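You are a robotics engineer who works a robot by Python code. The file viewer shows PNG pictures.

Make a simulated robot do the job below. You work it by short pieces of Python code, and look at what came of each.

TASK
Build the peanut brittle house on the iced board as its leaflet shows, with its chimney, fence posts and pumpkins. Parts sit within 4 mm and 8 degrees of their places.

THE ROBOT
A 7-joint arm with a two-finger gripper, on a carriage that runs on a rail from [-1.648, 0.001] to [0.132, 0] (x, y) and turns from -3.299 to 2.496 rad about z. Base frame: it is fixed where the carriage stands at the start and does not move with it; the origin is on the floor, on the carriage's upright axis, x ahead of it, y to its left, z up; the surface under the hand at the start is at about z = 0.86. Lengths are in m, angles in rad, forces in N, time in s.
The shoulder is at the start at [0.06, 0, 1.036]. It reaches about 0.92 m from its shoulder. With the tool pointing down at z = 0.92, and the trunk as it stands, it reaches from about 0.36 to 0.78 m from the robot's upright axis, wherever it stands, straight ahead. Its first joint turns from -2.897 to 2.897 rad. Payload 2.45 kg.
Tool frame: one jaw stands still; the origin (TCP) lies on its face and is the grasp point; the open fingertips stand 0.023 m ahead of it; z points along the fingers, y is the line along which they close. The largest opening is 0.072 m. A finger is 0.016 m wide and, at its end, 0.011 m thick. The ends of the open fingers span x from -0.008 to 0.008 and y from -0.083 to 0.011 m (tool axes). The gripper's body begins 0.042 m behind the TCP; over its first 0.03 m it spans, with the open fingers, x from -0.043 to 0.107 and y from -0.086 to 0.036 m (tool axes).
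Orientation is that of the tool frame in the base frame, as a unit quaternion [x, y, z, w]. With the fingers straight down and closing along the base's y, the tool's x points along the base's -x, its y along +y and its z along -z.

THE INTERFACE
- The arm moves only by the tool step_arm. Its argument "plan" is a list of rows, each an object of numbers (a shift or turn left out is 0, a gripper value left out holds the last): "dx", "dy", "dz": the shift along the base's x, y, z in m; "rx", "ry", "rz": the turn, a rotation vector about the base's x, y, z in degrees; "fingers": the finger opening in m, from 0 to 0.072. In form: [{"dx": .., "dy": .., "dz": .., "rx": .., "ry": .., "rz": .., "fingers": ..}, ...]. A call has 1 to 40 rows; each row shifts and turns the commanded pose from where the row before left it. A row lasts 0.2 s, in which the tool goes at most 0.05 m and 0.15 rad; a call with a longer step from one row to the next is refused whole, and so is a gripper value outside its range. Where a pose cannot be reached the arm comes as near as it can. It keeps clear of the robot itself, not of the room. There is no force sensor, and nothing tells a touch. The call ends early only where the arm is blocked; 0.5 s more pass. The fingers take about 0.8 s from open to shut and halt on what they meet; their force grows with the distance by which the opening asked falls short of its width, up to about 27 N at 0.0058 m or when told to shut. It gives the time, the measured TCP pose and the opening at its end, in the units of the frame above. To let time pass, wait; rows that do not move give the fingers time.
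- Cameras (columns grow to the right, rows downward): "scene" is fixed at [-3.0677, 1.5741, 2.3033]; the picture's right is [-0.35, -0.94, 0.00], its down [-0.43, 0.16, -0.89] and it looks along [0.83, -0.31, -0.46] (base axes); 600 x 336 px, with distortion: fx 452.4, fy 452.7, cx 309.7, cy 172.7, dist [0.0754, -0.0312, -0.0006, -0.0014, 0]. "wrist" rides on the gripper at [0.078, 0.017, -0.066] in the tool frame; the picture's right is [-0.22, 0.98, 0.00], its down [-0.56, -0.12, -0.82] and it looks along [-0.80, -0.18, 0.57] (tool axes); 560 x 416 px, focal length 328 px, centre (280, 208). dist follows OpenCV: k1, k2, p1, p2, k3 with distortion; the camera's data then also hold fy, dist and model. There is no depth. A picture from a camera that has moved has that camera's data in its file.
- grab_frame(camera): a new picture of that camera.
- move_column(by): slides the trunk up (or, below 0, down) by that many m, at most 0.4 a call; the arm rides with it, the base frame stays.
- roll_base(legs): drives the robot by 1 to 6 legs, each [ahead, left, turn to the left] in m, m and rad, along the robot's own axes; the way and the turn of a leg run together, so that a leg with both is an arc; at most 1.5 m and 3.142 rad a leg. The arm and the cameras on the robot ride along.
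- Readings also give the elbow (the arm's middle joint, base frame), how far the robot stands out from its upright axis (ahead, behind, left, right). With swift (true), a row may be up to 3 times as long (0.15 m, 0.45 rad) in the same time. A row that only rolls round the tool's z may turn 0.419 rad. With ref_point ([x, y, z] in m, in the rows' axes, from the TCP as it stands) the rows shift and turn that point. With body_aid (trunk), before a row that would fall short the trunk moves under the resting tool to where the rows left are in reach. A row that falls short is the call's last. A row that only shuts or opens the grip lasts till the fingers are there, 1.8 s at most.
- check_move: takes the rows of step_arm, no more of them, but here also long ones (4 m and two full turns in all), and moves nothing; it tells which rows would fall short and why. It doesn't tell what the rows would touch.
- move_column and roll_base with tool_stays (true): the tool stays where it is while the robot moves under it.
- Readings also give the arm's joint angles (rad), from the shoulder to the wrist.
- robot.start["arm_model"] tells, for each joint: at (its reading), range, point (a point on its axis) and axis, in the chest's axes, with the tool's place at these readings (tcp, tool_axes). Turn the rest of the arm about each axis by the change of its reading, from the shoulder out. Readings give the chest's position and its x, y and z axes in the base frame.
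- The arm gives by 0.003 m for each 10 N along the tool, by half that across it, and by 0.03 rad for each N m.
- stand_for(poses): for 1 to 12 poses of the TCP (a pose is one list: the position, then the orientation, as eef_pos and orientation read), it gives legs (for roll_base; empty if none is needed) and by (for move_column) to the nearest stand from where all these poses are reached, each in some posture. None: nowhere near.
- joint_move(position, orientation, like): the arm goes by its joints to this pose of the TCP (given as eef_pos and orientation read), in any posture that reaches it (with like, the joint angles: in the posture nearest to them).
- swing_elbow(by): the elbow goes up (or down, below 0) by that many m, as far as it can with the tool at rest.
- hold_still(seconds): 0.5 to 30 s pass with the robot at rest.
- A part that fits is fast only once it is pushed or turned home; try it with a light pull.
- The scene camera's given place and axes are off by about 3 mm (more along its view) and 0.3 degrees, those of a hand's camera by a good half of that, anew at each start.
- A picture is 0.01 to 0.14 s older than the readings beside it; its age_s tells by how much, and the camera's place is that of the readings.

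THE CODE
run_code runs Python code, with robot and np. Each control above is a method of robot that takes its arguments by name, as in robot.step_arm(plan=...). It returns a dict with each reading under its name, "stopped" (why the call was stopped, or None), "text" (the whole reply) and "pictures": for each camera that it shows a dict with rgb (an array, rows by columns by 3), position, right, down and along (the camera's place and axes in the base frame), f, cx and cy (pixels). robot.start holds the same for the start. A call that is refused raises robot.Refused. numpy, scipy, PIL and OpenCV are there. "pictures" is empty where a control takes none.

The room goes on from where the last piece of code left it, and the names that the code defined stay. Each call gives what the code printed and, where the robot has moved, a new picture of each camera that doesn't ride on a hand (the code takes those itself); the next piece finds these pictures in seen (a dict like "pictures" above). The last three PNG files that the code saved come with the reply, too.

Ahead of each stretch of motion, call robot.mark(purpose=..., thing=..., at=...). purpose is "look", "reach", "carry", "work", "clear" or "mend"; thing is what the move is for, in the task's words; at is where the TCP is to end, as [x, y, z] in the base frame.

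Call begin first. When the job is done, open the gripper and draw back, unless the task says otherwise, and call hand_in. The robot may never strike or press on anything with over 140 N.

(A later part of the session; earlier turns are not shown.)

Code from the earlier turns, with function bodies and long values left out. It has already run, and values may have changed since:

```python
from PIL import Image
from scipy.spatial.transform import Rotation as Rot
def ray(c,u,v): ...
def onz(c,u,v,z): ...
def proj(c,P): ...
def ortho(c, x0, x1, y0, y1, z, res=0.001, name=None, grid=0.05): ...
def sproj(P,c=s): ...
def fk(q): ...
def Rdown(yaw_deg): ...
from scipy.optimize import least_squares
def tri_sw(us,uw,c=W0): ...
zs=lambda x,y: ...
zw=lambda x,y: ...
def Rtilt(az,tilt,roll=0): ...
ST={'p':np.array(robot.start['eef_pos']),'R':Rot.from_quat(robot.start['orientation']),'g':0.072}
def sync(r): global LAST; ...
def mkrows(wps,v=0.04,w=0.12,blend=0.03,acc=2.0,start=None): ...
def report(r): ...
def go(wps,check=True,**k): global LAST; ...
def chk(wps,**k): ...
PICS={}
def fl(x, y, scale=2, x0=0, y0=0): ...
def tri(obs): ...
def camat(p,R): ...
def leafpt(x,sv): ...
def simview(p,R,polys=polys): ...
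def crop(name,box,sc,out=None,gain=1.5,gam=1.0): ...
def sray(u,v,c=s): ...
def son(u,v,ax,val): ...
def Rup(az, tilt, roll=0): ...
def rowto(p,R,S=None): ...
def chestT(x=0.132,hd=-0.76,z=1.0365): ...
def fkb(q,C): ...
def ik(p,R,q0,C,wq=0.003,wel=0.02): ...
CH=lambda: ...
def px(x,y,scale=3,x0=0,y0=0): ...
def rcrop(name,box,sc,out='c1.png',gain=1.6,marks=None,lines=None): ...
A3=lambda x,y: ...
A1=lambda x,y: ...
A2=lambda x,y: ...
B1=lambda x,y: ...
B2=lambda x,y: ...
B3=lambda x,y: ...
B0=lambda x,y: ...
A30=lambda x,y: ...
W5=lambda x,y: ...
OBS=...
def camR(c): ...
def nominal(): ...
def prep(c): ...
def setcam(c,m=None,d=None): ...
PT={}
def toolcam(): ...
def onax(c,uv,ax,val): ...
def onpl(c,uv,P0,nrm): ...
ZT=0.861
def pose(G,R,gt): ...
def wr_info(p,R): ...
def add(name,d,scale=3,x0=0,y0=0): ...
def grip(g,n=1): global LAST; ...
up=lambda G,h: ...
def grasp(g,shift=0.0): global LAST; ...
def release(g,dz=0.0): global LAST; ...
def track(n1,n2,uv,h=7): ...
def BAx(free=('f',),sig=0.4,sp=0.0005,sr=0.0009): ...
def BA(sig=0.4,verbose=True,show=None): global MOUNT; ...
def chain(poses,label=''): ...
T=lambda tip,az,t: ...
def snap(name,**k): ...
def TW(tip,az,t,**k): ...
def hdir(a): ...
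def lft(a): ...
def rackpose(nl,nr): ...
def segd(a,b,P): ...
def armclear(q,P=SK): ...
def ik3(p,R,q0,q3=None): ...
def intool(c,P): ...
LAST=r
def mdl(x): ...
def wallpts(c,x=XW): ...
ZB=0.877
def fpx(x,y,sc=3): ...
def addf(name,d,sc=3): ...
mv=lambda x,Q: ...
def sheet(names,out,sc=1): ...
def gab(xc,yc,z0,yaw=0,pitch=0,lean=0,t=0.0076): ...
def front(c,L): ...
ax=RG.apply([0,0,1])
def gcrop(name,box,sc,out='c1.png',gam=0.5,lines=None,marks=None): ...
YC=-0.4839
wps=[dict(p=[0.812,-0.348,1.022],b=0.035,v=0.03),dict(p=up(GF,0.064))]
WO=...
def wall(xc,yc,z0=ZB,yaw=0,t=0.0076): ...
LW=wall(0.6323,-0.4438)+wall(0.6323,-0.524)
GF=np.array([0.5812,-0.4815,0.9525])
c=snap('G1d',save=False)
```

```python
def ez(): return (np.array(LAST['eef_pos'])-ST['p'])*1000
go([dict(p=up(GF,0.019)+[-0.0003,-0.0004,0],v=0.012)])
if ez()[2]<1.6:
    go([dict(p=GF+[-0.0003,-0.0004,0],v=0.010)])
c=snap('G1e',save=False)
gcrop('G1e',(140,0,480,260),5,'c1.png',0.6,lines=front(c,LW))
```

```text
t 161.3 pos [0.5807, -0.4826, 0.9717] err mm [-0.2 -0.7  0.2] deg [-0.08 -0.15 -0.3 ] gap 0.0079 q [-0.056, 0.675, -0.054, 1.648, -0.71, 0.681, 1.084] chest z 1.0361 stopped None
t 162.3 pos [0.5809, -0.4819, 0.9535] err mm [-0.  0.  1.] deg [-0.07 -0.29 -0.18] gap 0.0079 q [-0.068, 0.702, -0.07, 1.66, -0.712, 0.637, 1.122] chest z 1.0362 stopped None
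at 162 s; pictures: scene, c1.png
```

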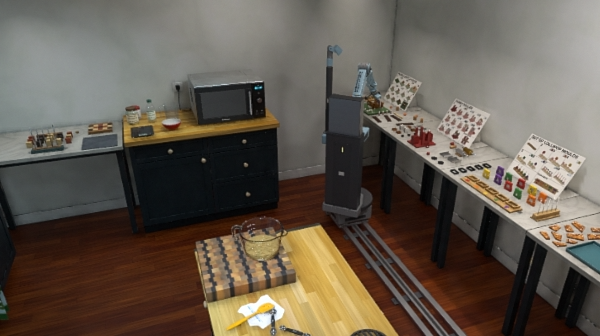

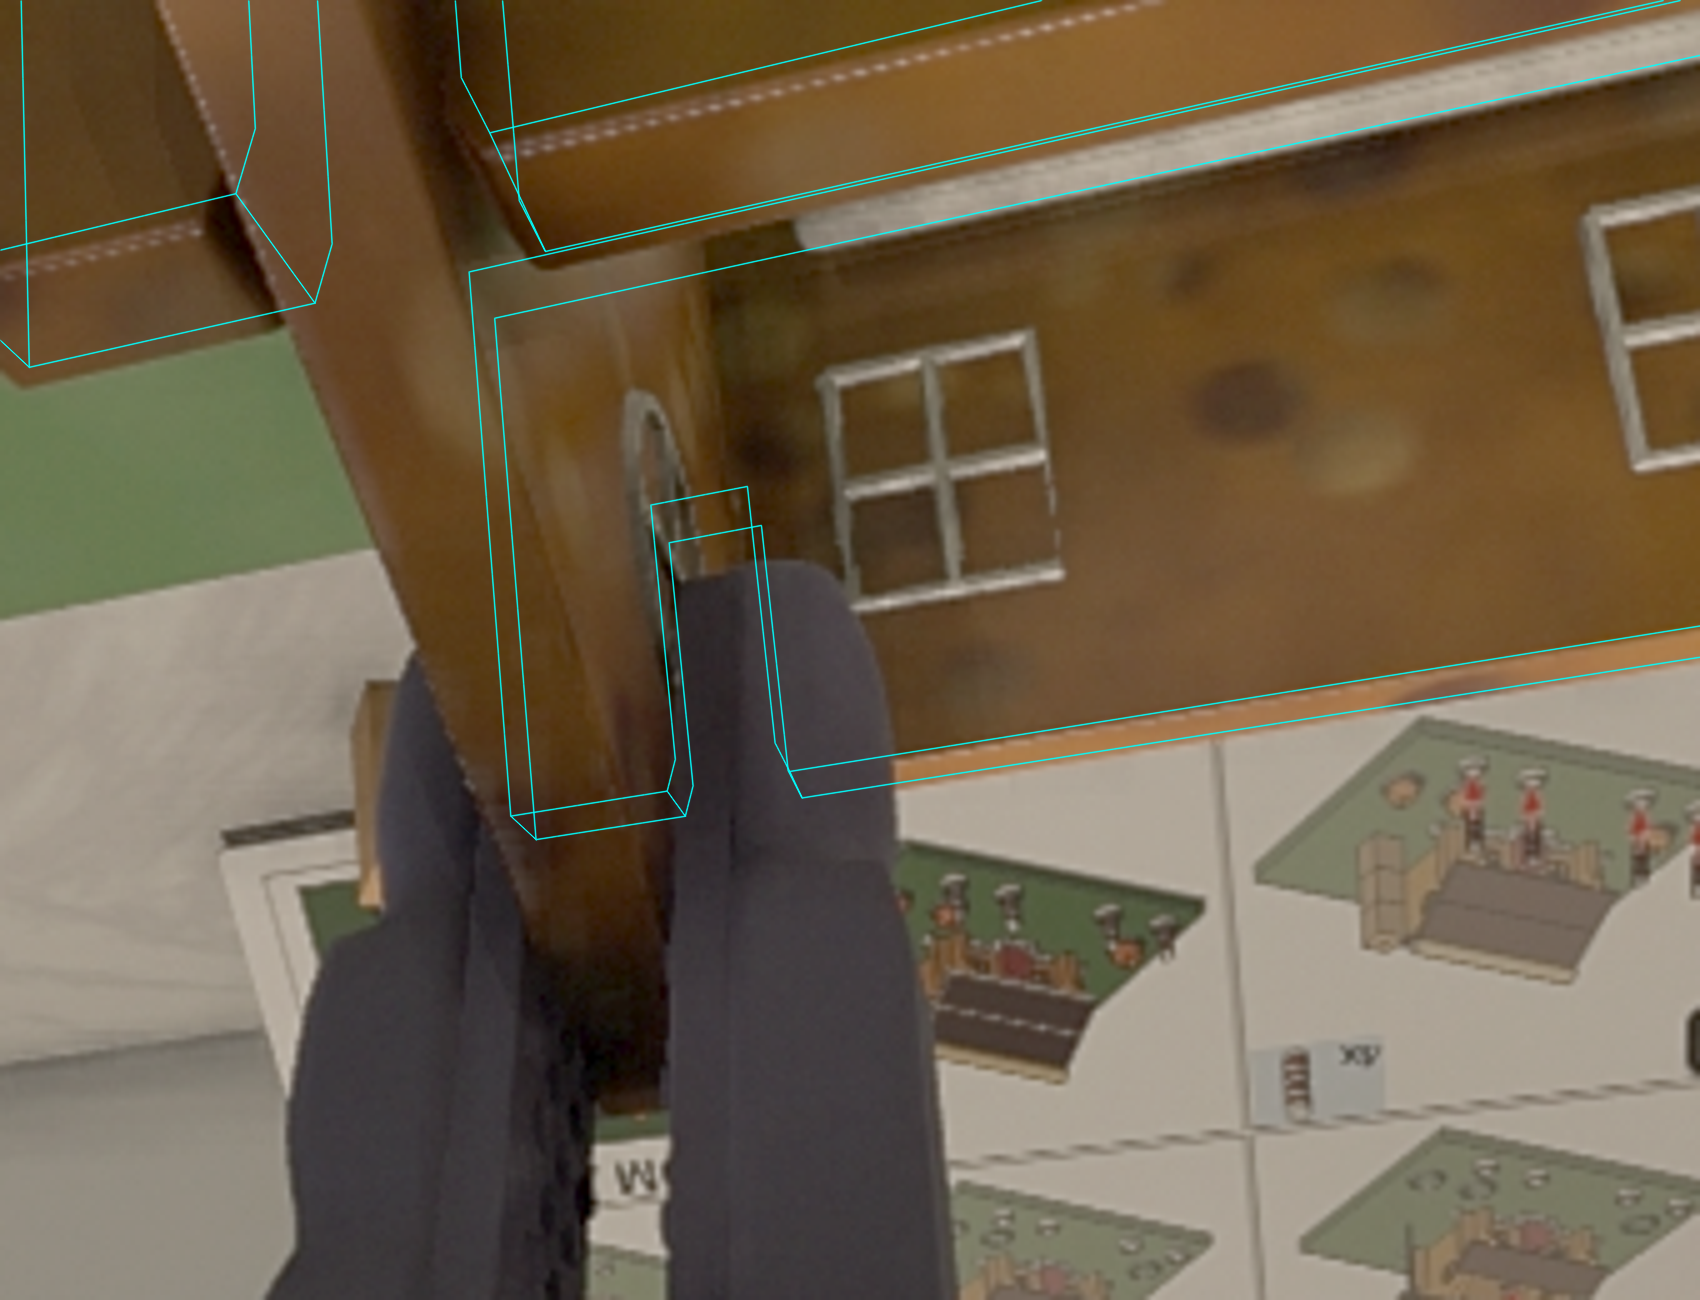

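```python
robot.mark(purpose='clear',thing='first gable',at=(ST['p']+[0.002,0,0]-0.05*ax).tolist())
release(0.021)
G2=np.array([0.8477+0.0038+0.002,-0.3415+0.003,ZT+0.076]);pre2=G2-0.05*ax
p0=ST['p'].copy()
wps=[dict(p=p0+[0.002,0,0]-0.004*ax,v=0.008,b=0.002),dict(p=p0+[0.003,0,0]-0.05*ax,b=0.015,v=0.03),dict(p=[0.80,-0.325,1.003],b=0.04),dict(p=pre2,v=0.025)]
r=chk(wps)
robot.mark(purpose='reach',thing='second gable',at=G2.tolist())
go(wps)
L2=gab(0.8477,-0.3415,ZT)
c=snap('G2a',save=False)
gcrop('G2a',(0,0,560,310),3,'c2.png',0.6)
gcrop('G2a',(180,0,420,160),7,'c1.png',0.6,lines=front(c,L2))
```

```text
t 162.9 pos [0.5811, -0.4817, 0.9521] err mm [ 0.2  0.2 -0.4] deg [-0.07 -0.29 -0.18] gap 0.0213 q [-0.07, 0.703, -0.072, 1.662, -0.712, 0.632, 1.126] chest z 1.036 stopped None
13 rows
every row is in reach
t 166.1 pos [0.8531, -0.3168, 0.9821] err mm [-0.4  0.6 -0.2] deg [-0.07 -0.29 -0.18] gap 0.0213 q [-0.485, 1.127, -0.07, 0.654, -0.805, 1.485, 0.955] chest z 1.0363 stopped None
at 166 s; pictures: scene, c2.png, c1.png
```

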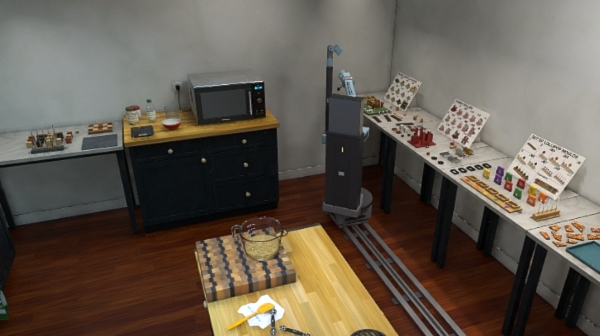

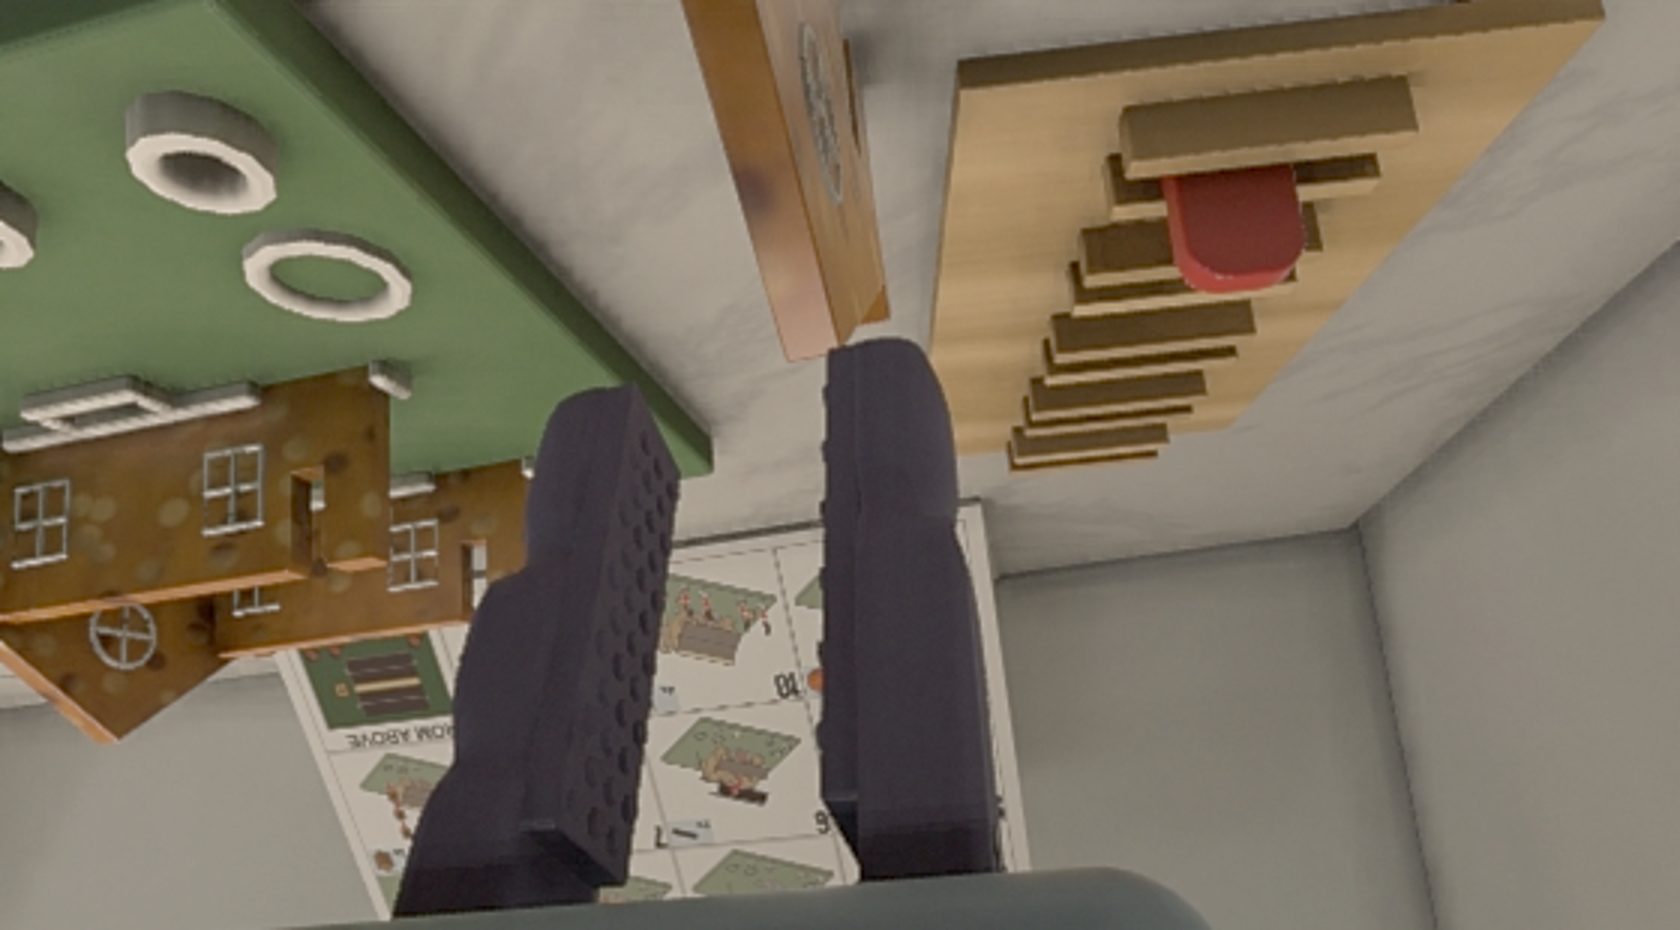

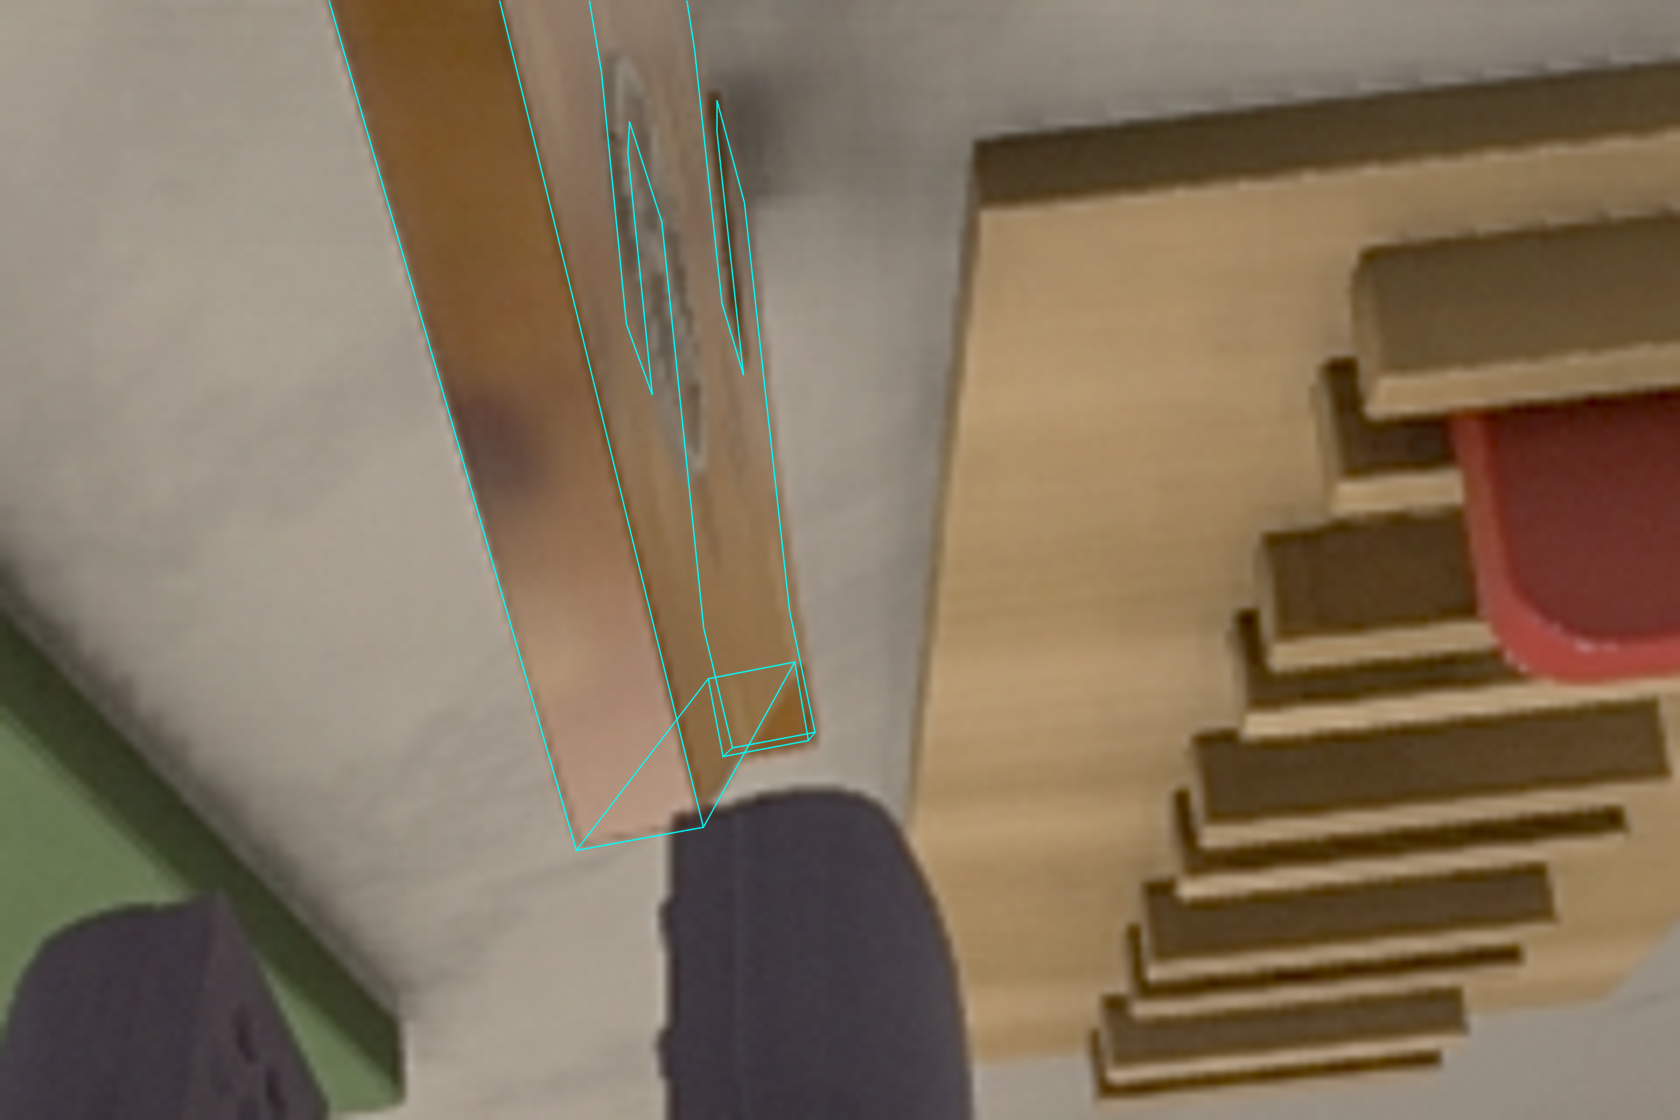

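```python
go([dict(p=G2,v=0.02)])
grasp(0.001,0.002)
c=snap('G2b',save=False)
gcrop('G2b',(0,0,560,310),3,'c1.png',0.6)
GF2=np.array([0.6912,-0.4816,0.9525])
robot.mark(purpose='carry',thing='second gable',at=GF2.tolist())
if 0.006<LAST['finger_gap']<0.009:
    go([dict(p=[0.838,-0.342,1.018],b=0.035,v=0.03),dict(p=up(GF2,0.063))],v=0.035)
    c=snap('G2c',save=False)
    gcrop('G2c',(0,0,560,310),3,'c2.png',0.6,lines=front(c,LW+gab(0.5767,-0.4842,ZB)))
```

```text
t 167.3 pos [0.8539, -0.3389, 0.9375] err mm [ 0.4 -0.4  0.5] deg [-0.07 -0.29 -0.18] gap 0.0213 q [-0.454, 1.199, -0.065, 0.637, -0.784, 1.408, 0.983] chest z 1.0363 stopped None
t 168.1 pos [0.8502, -0.3367, 0.9359] err mm [-1.3  1.8 -1.1] deg [-0.07 -0.29 -0.18] gap 0.0082 q [-0.454, 1.187, -0.063, 0.661, -0.782, 1.393, 0.993] chest z 1.0363 stopped None
t 170.7 pos [0.6925, -0.4811, 1.0152] err mm [ 1.3  0.5 -0.3] deg [-0.07 -0.29 -0.18] gap 0.0082 q [-0.143, 0.824, -0.012, 1.19, -0.728, 1.066, 0.908] chest z 1.0364 stopped None
at 171 s; pictures: scene, c1.png, c2.png
```

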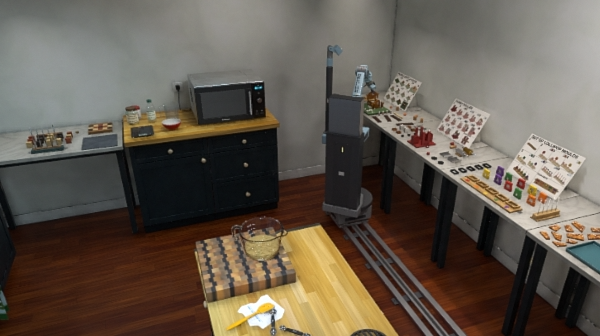

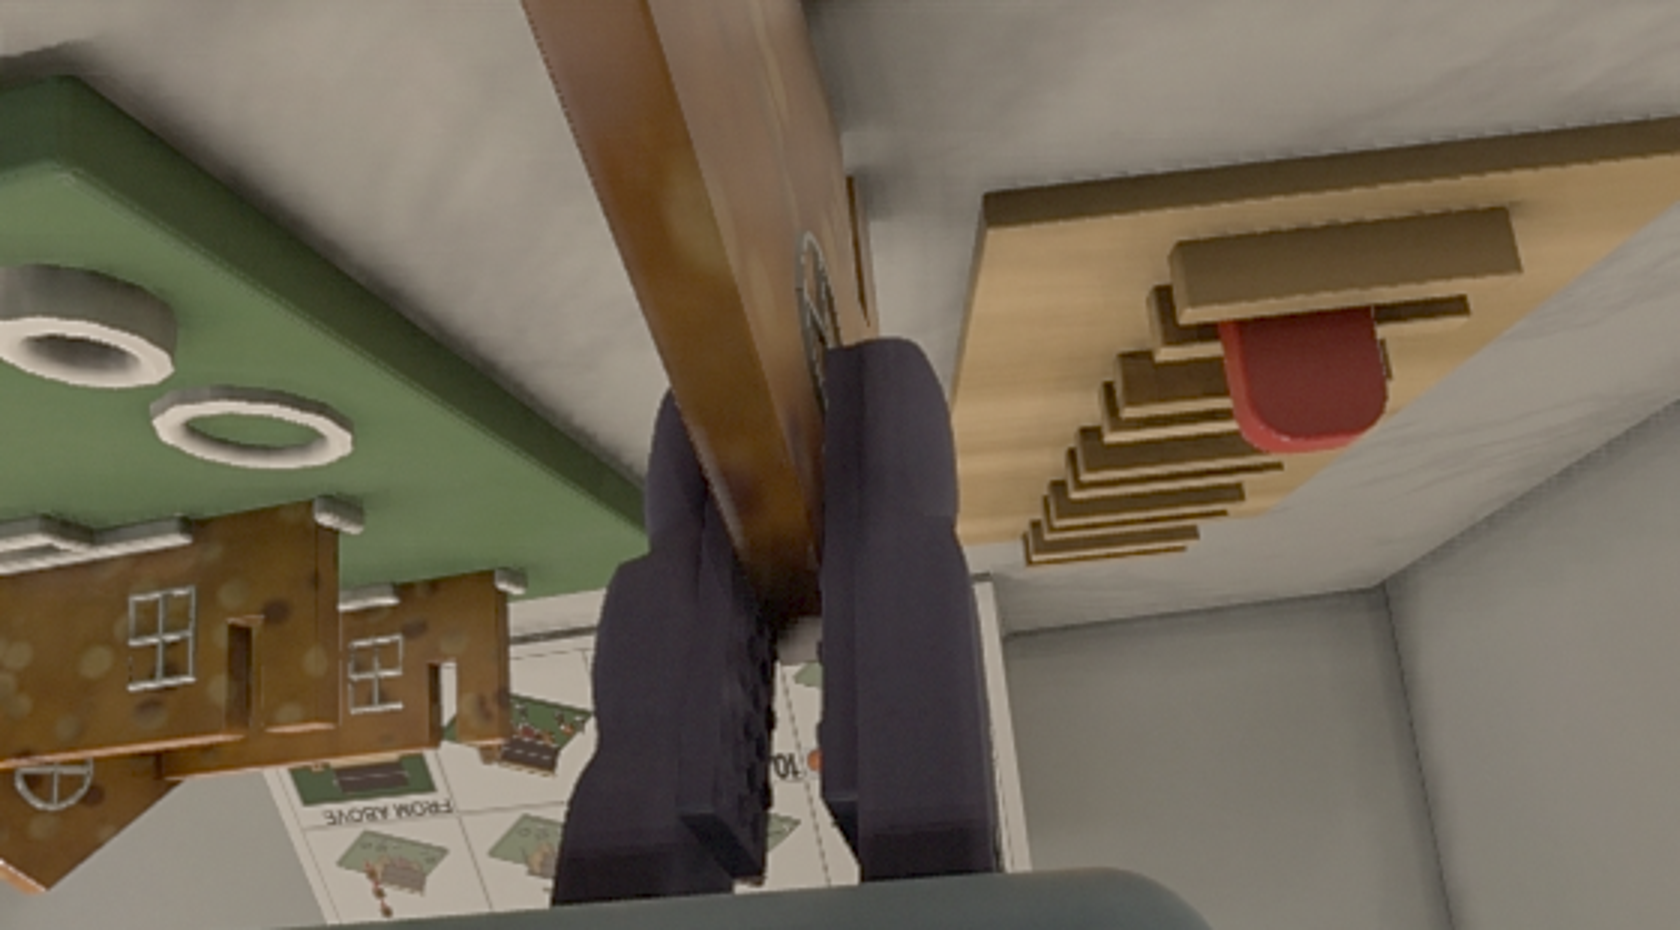

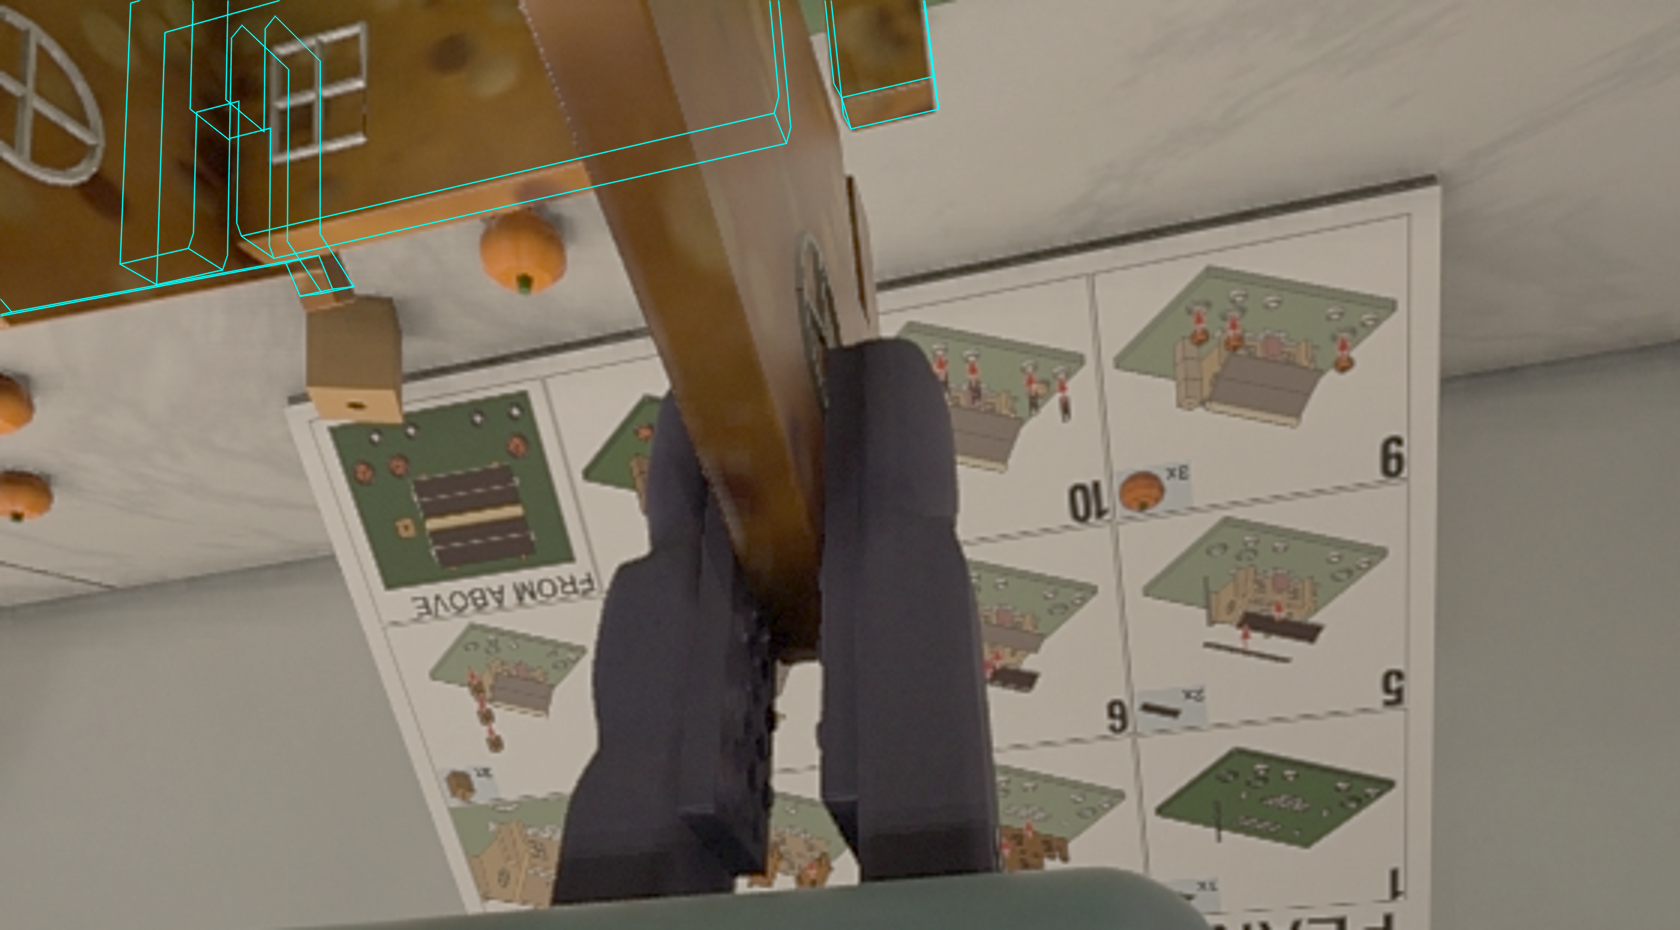

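```python
A=gcrop('G1c',(250,0,330,70),11,None,0.6,lines=front(PICS['G1c'],LW));B=gcrop('G2c',(250,0,330,70),11,None,0.6,lines=front(PICS['G2c'],LW))
Image.fromarray(np.hstack([A,B])).save('c1.png')
print(PICS['G1c']['ptrue'],PICS['G2c']['ptrue'],PICS['G2c']['cmd']['p'])
gcrop('G2b',(0,150,220,300),7,'c2.png',0.6,lines=front(PICS['G2b'],LW+gab(0.5767,-0.4842,ZB)))
```

```text
[ 0.5815 -0.4813  1.017 ] [ 0.6916 -0.482   1.015 ] [ 0.6912 -0.4816  1.0155]
at 171 s; pictures: c1.png, c2.png
```

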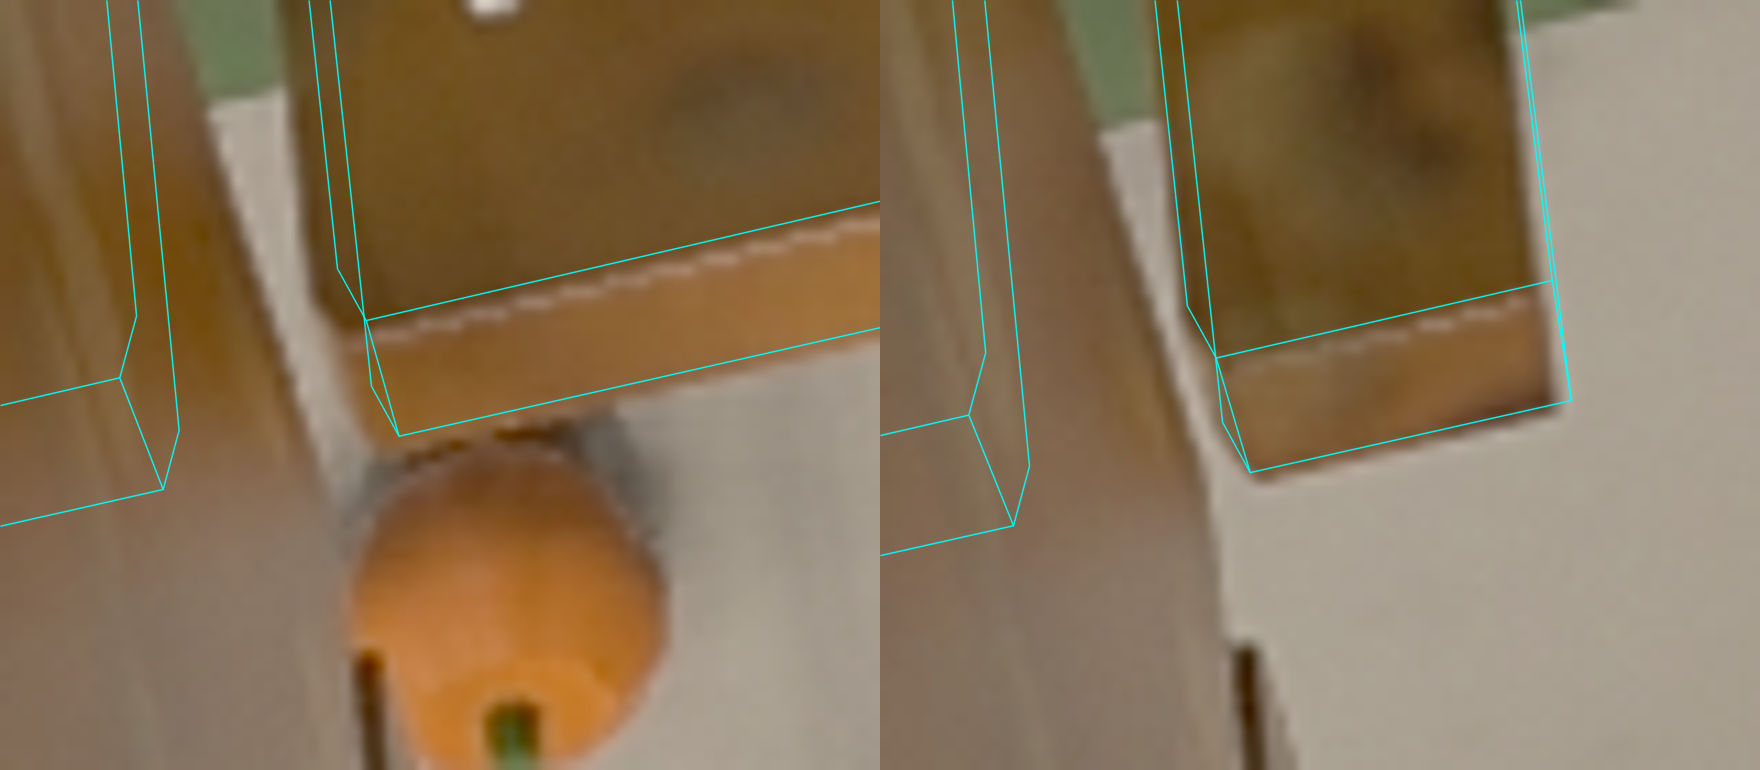

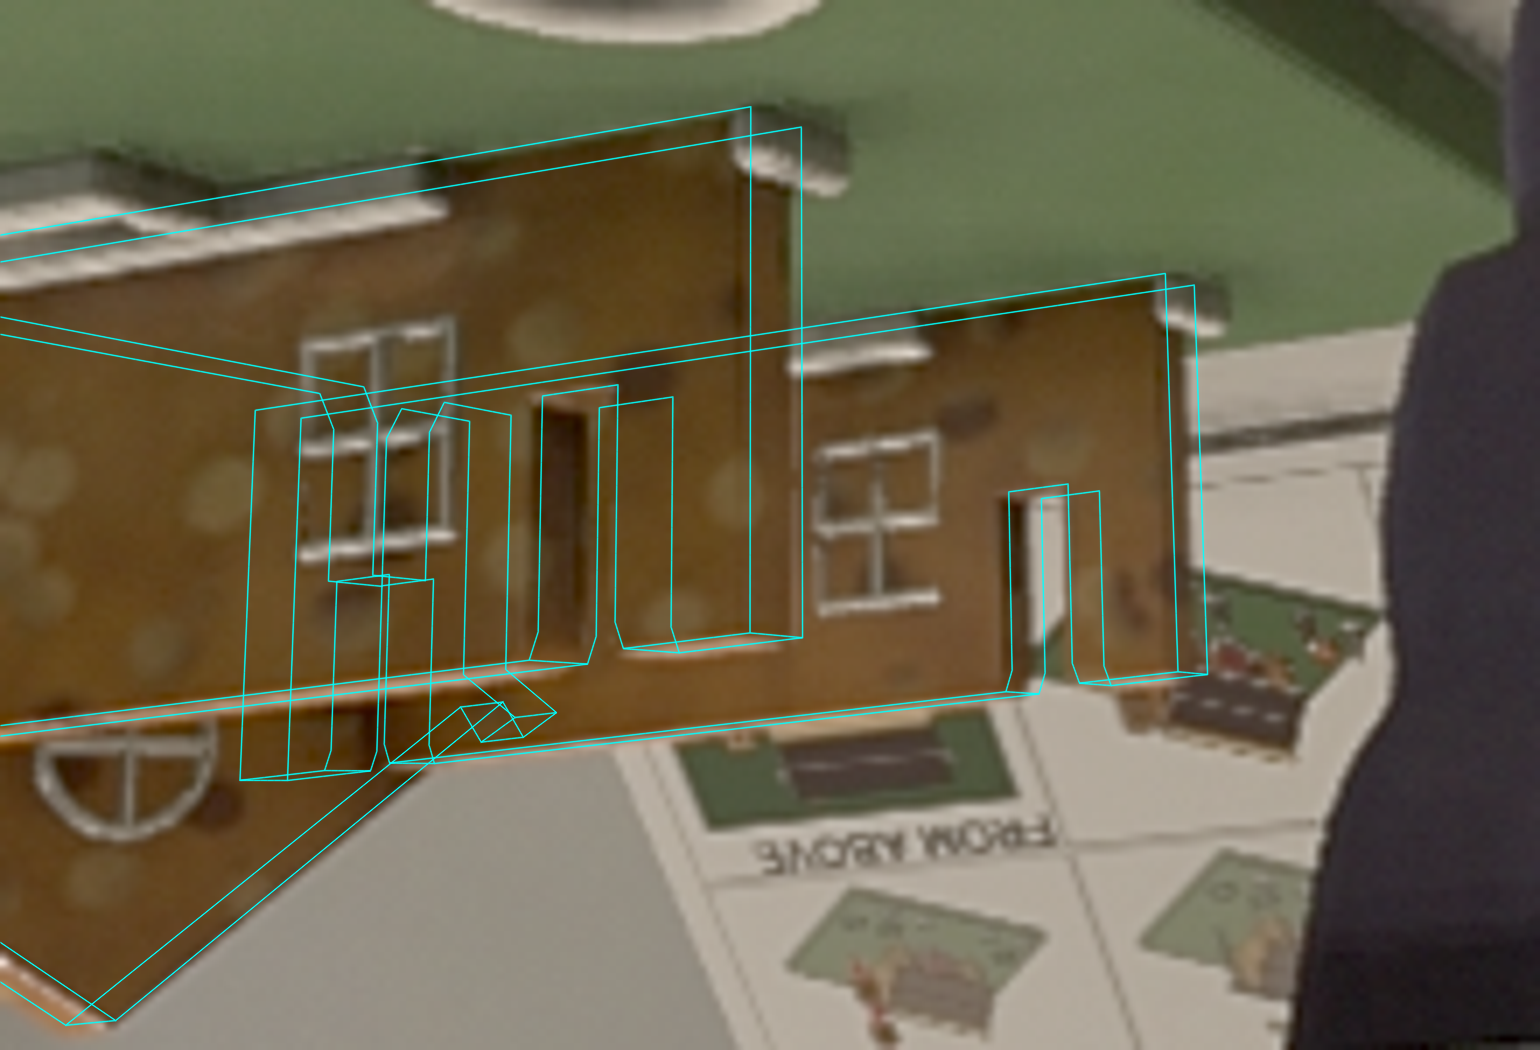

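```python
GF2=np.array([0.6905,-0.4818,0.9523])
go([dict(p=up(GF2,0.047),v=0.012)])
if ez()[2]<1.8: go([dict(p=up(GF2,0.020),v=0.014)])
if ez()[2]<1.8: go([dict(p=GF2,v=0.010)])
c=snap('G2d',save=False)
gcrop('G2d',(0,0,560,310),3,'c1.png',0.6,lines=front(c,LW+gab(0.5767,-0.4847,ZB)))
```

```text
t 171.6 pos [0.6898, -0.4828, 0.9996] err mm [-0.7 -1.   0.3] deg [-0.07 -0.29 -0.18] gap 0.0082 q [-0.145, 0.838, -0.017, 1.213, -0.723, 1.026, 0.939] chest z 1.0364 stopped None
t 172.6 pos [0.6917, -0.4815, 0.9713] err mm [ 1.2  0.3 -1. ] deg [-0.07 -0.29 -0.18] gap 0.0082 q [-0.15, 0.869, -0.026, 1.239, -0.717, 0.963, 0.988] chest z 1.0364 stopped None
t 173.5 pos [0.6894, -0.4814, 0.9538] err mm [-1.1  0.4  1.5] deg [-0.24 -0.31 -0.26] gap 0.0082 q [-0.154, 0.888, -0.031, 1.257, -0.714, 0.922, 1.019] chest z 1.0365 stopped None
at 174 s; pictures: scene, c1.png
```

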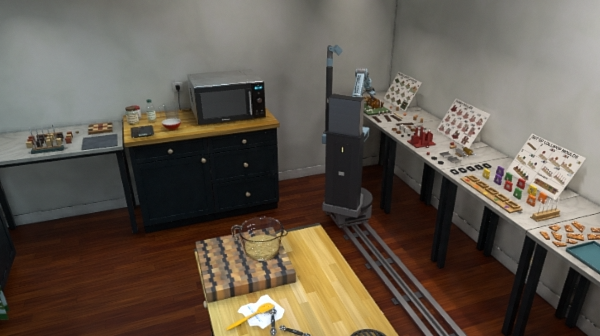

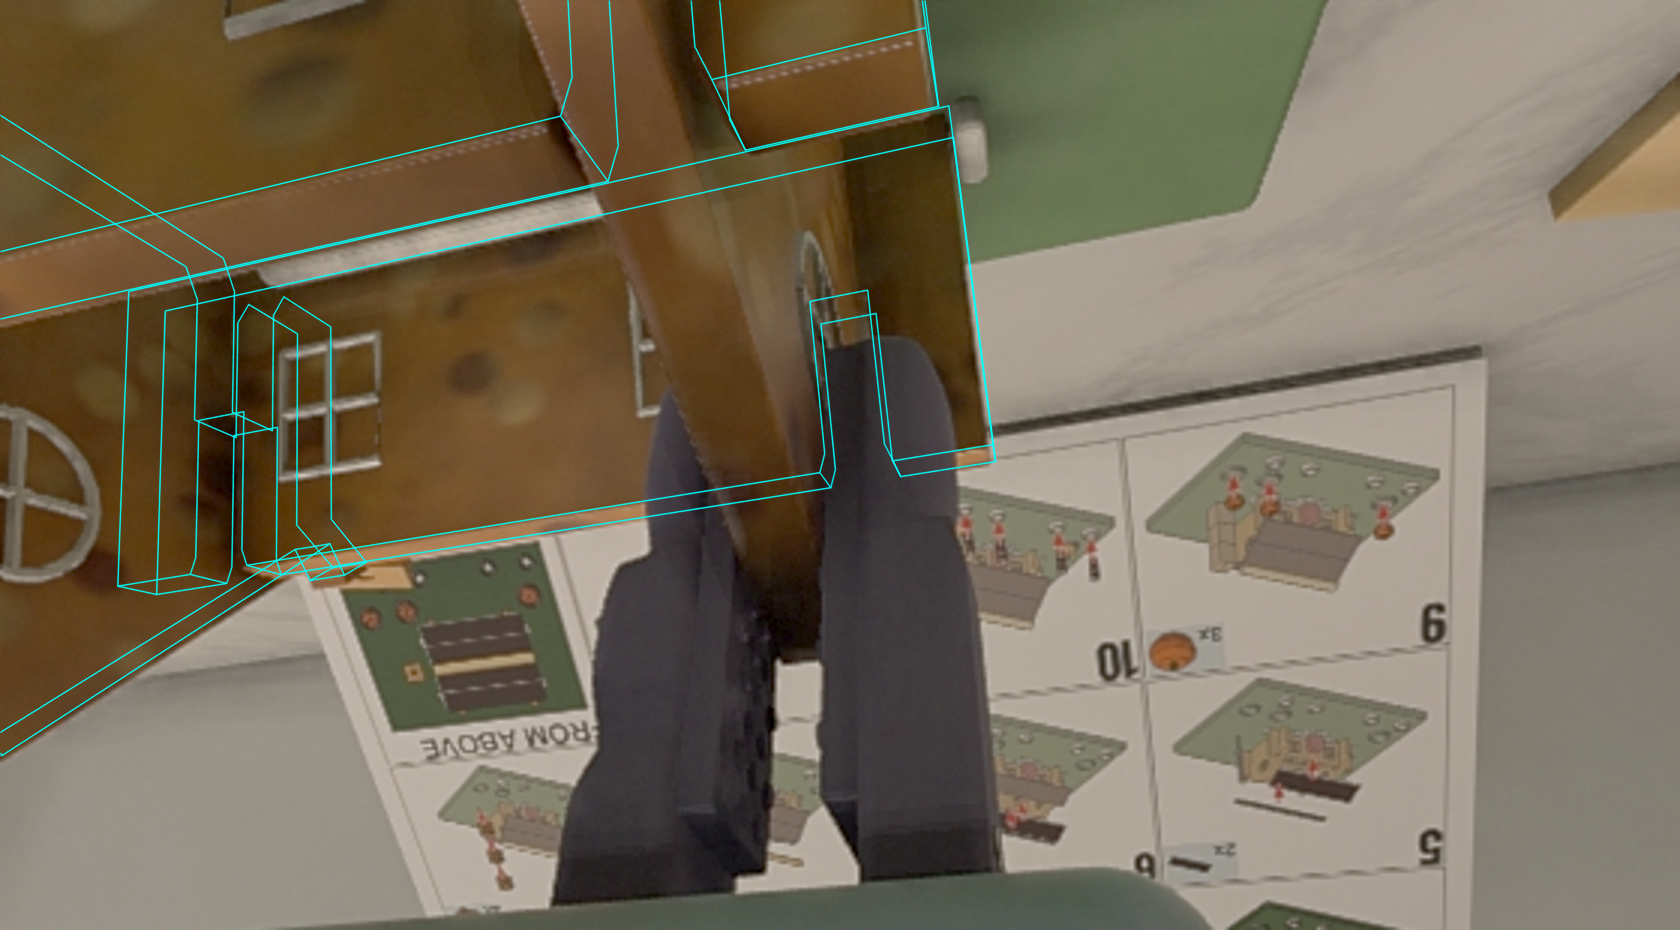

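```python
A=gcrop('G2a',(360,15,480,115),7,None,0.6);B=gcrop('G2b',(380,60,510,160),7,None,0.6)
Image.fromarray(np.hstack([A,B])).save('c1.png')
A=gcrop('G1b',(450,50,560,150),7,None,0.6);B=gcrop('w1b',(110,50,220,190),5,None,0.6)
Image.fromarray(np.hstack([A,B])).save('c2.png')
print(PICS['w1b']['ptrue'],PICS['w1b']['Rtrue'].apply([0,0,1]))
```

```text
[ 0.8972 -0.4743  0.9281] [ 0.699  -0.1152 -0.7058]
at 174 s; pictures: c1.png, c2.png
```

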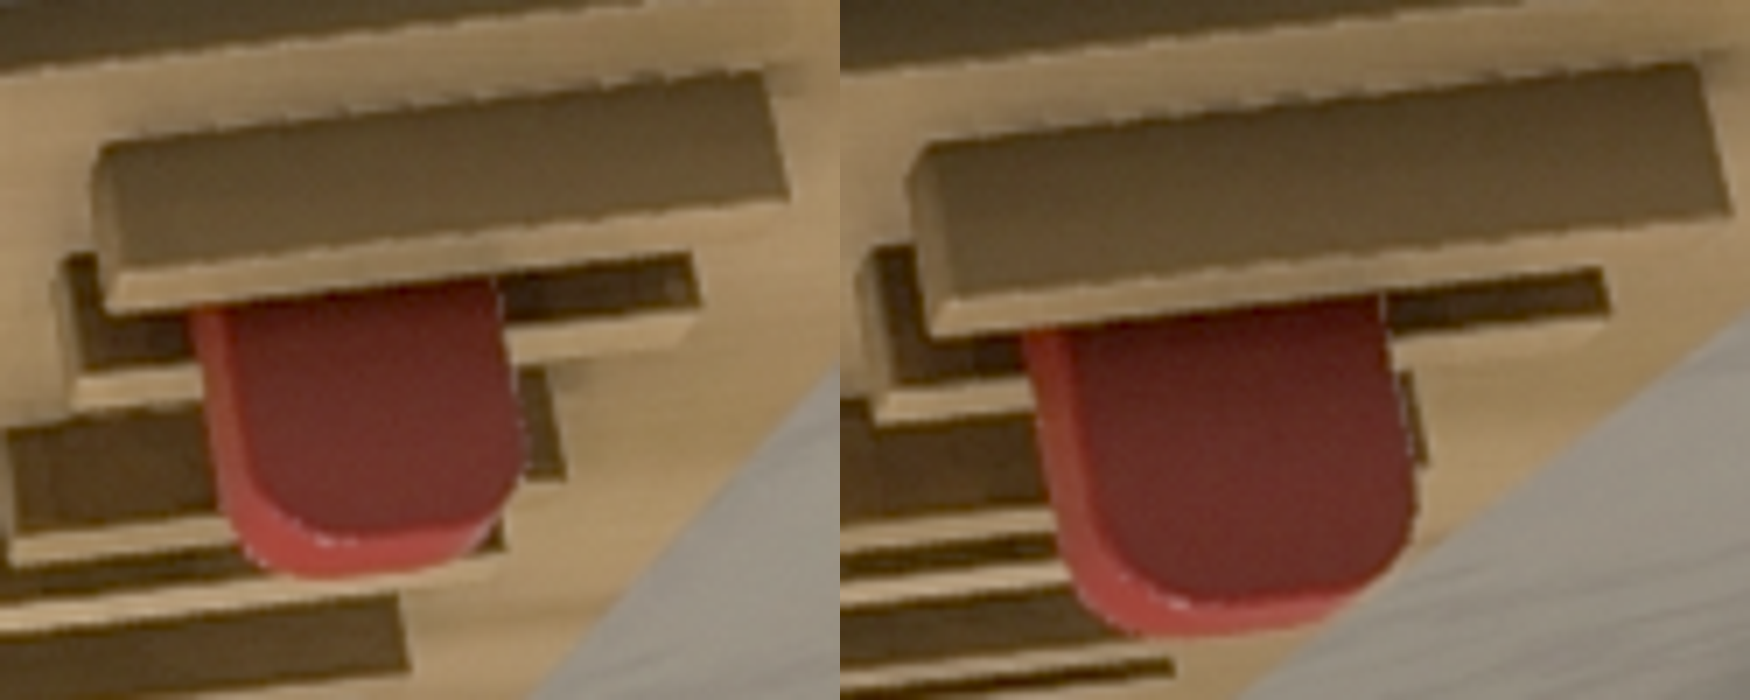

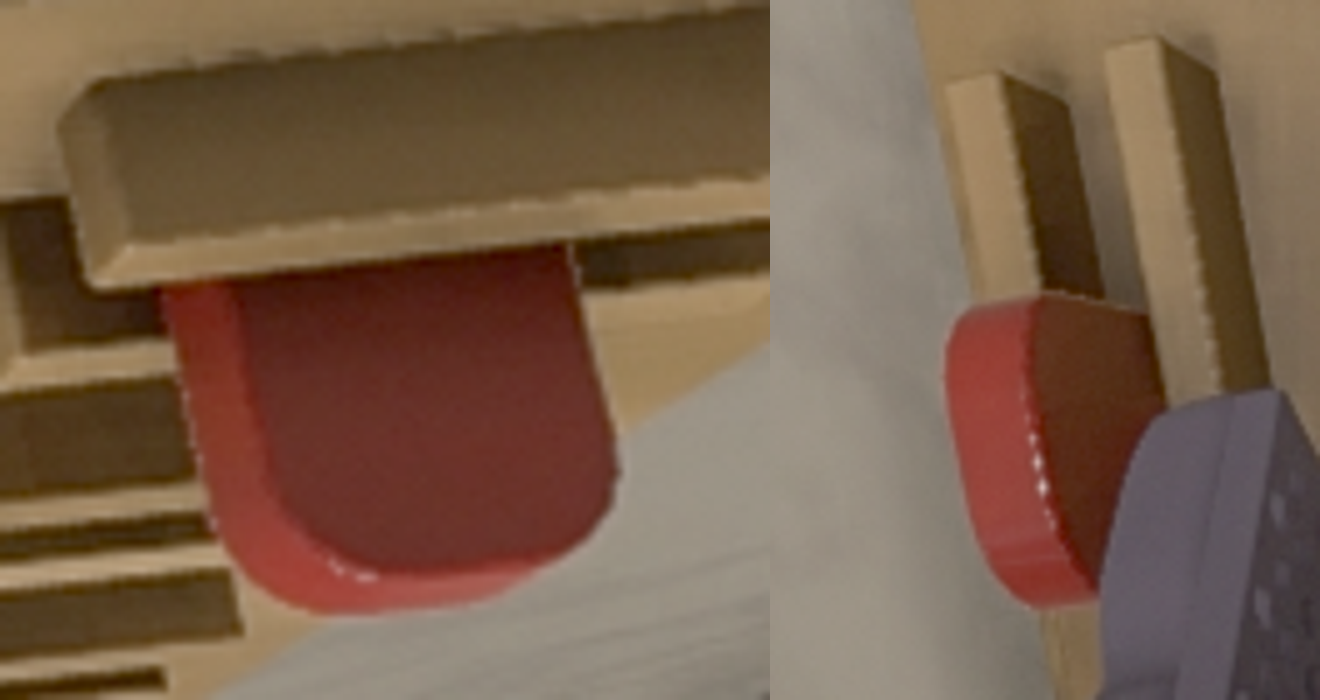

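```python
add('G2a',dict(rl1=(122,277),rl2=(108,313),rl3=(790,198),rl1b=(105,146),rl3b=(760,70),r2a=(80,377),r2c=(701,305)),7,360,15)
add('G2b',dict(rl1=(108,300),rl2=(92,338),rl3=(893,213),rl1b=(88,146),rl3b=(858,62),r2a=(48,390),r2c=(772,312)),7,380,60)
add('G1b',dict(rl1=(128,245),rl2=(92,293),rl1b=(98,82),r2a=(22,353)),7,450,50)
add('G1b',dict(sock1=(238,290),ringF=(384,391),fwFn=(432,709)))
add('G2a',dict(sock1=(201,171),ringF=(327,281)))
add('G2b',dict(sock1=(83,352),ringF=(252,432)))
del OBS['fwFn'][-1]
for k in ['rl3','r2c']: print(k,tri(OBS[k]))
print(onax(PICS['w1b'],px(178,85,5,110,50),2,0.881),onax(PICS['w1b'],px(338,50,5,110,50),2,0.881))
BA(verbose=False,show=['G1b','G2a','G2b','rl1','rl2','rl3','rl1b','rl3b','r2a','r2c','sock1','ringF'])
```

```text
rl3 (array([ 0.9668, -0.4307,  0.8774]), array([ 0.4, -0.3, -0.4,  0.3]))
r2c (array([ 0.9635, -0.4452,  0.8779]), array([ 0.3, -0.2, -0.3,  0.2]))
[ 0.964  -0.4232  0.881 ] [ 0.9614 -0.4389  0.881 ]
mount mm [-0.01  0.69  0.98] deg [ 0.13 -0.03 -0.04] sd [0.27 0.23 0.35] [0.04 0.05 0.04] cost 179.3 n 382
G1b [ 0.1 -1.   0.5] [-0.02  0.   -0.  ]
G2a [ 0.1  0.5 -0.2] [0.03 0.02 0.03]
G2b [ 0.7 -0.6  0. ] [-0.02 -0.03 -0.  ]
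ringF [ 0.7269 -0.3987  0.8797] [0.2 0.6 0.5 0.4 0.4 1.4 0.9 0.4 0.5 0.4 0.9]
sock1 [ 0.7371 -0.354   0.885 ] [0.3 0.6 0.3 0.4 0.7 0.2 0.1 0.  0.1 0.7 0.3 0.6 0.4]
rl1 [ 0.9056 -0.4165  0.8801] [0.3 0.2 0.3]
rl2 [ 0.9048 -0.4214  0.8807] [0.3 0.2 0.3]
rl3 [ 0.9646 -0.4255  0.8802] [0.1 0.1]
rl1b [ 0.906  -0.4164  0.8671] [0.1 0.1 0. ]
rl3b [ 0.9637 -0.4237  0.8683] [0.2 0.2]
r2a [ 0.9028 -0.4315  0.8801] [0.3 0.3 0.2]
r2c [ 0.9615 -0.4397  0.8806] [0.1 0.1]
at 174 s; pictures: none, as the robot has not moved
```

```python
def doorO(W,H,r):
    a=np.radians(np.linspace(0,90,7))
    return np.r_[[[W/2,0]],np.c_[W/2-r+r*np.cos(a),H-r+r*np.sin(a)],np.c_[-W/2+r-r*np.sin(a),H-r+r*np.cos(a)],[[-W/2,0],[W/2,0]]]
def door(xc,yc,z0,yaw,W,H,r,t,lean=0,R=None):
    O=doorO(W,H,r);R=R or Rot.from_euler('z',yaw,degrees=True)*Rot.from_euler('x',lean,degrees=True)
    return [np.array([xc,yc,z0])+R.apply(np.c_[O[:,0],np.full(len(O),s*t/2),O[:,1]]) for s in (1,-1)]
# outline points: (picture, face 0=front 1=back, pixel)
D=[('G2a',0,px(*p,7,360,15)) for p in [(226,320),(238,420),(262,490),(340,541),(440,531),(505,490),(522,430),(500,290)]]+\
  [('G2a',1,px(*p,7,360,15)) for p in [(193,325),(208,430),(238,535),(330,580),(420,570)]]+\
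  [('G2b',0,px(p[0]-840,p[1],7,380,60)) for p in [(1068,340),(1083,450),(1105,550),(1185,604),(1310,594),(1395,555),(1418,480),(1385,305)]]+\
  [('G2b',1,px(p[0]-840,p[1],7,380,60)) for p in [(1026,345),(1046,480),(1075,590),(1180,638),(1280,627)]]+\
  [('G1b',0,px(*p,7,450,50)) for p in [(237,295),(255,410),(290,520),(375,577),(500,566),(598,530),(618,460),(573,255)]]+\
  [('G1b',1,px(*p,7,450,50)) for p in [(164,300),(192,440),(232,560),(340,613),(440,604)]]
def segdist(p,L):
    a=L[:-1];b=L[1:];t=np.clip(((p-a)*(b-a)).sum(1)/np.maximum(((b-a)**2).sum(1),1e-9),0,1);return np.linalg.norm(a+t[:,None]*(b-a)-p,axis=1).min()
def f(x):
    M=door(x[0],x[1],0.8675,-8.7,x[2],x[3],x[4],x[5])
    return [segdist(uv,proj(PICS[n],M[k])) for n,k,uv in D]
r=least_squares(f,[0.93,-0.430,0.028,0.04,0.009,0.008],x_scale=0.001);print(r.x,np.round(r.fun,1))
DX=r.x;M=door(DX[0],DX[1],0.8675,-8.7,*DX[2:])
A=gcrop('G2a',(360,15,480,115),7,None,0.6,lines=M);B=gcrop('w1b',(110,50,220,190),5,None,0.6,lines=M)
Image.fromarray(np.hstack([A,B])).save('c1.png')
sheet_=gcrop('a3',(310,0,400,70),14,'c2.png',0.7,marks=[PT['dF'],PT['dN'],PT['foF']])
```

```text
[ 0.9274 -0.4313  0.0252  0.0368  0.0086  0.0077] [0.4 0.4 0.5 0.3 0.2 0.8 0.2 0.6 0.  0.4 0.4 0.2 0.1 0.7 0.  0.6 0.5 0.1 0.1 0.4 0.8 0.2 0.3 0.4 0.2 0.1 1.  0.1 0.1 0.6 0.1 0.1 0.7 0.1 0.1 0.5 0.2
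 0.5 0.5]
at 174 s; pictures: c1.png, c2.png
```

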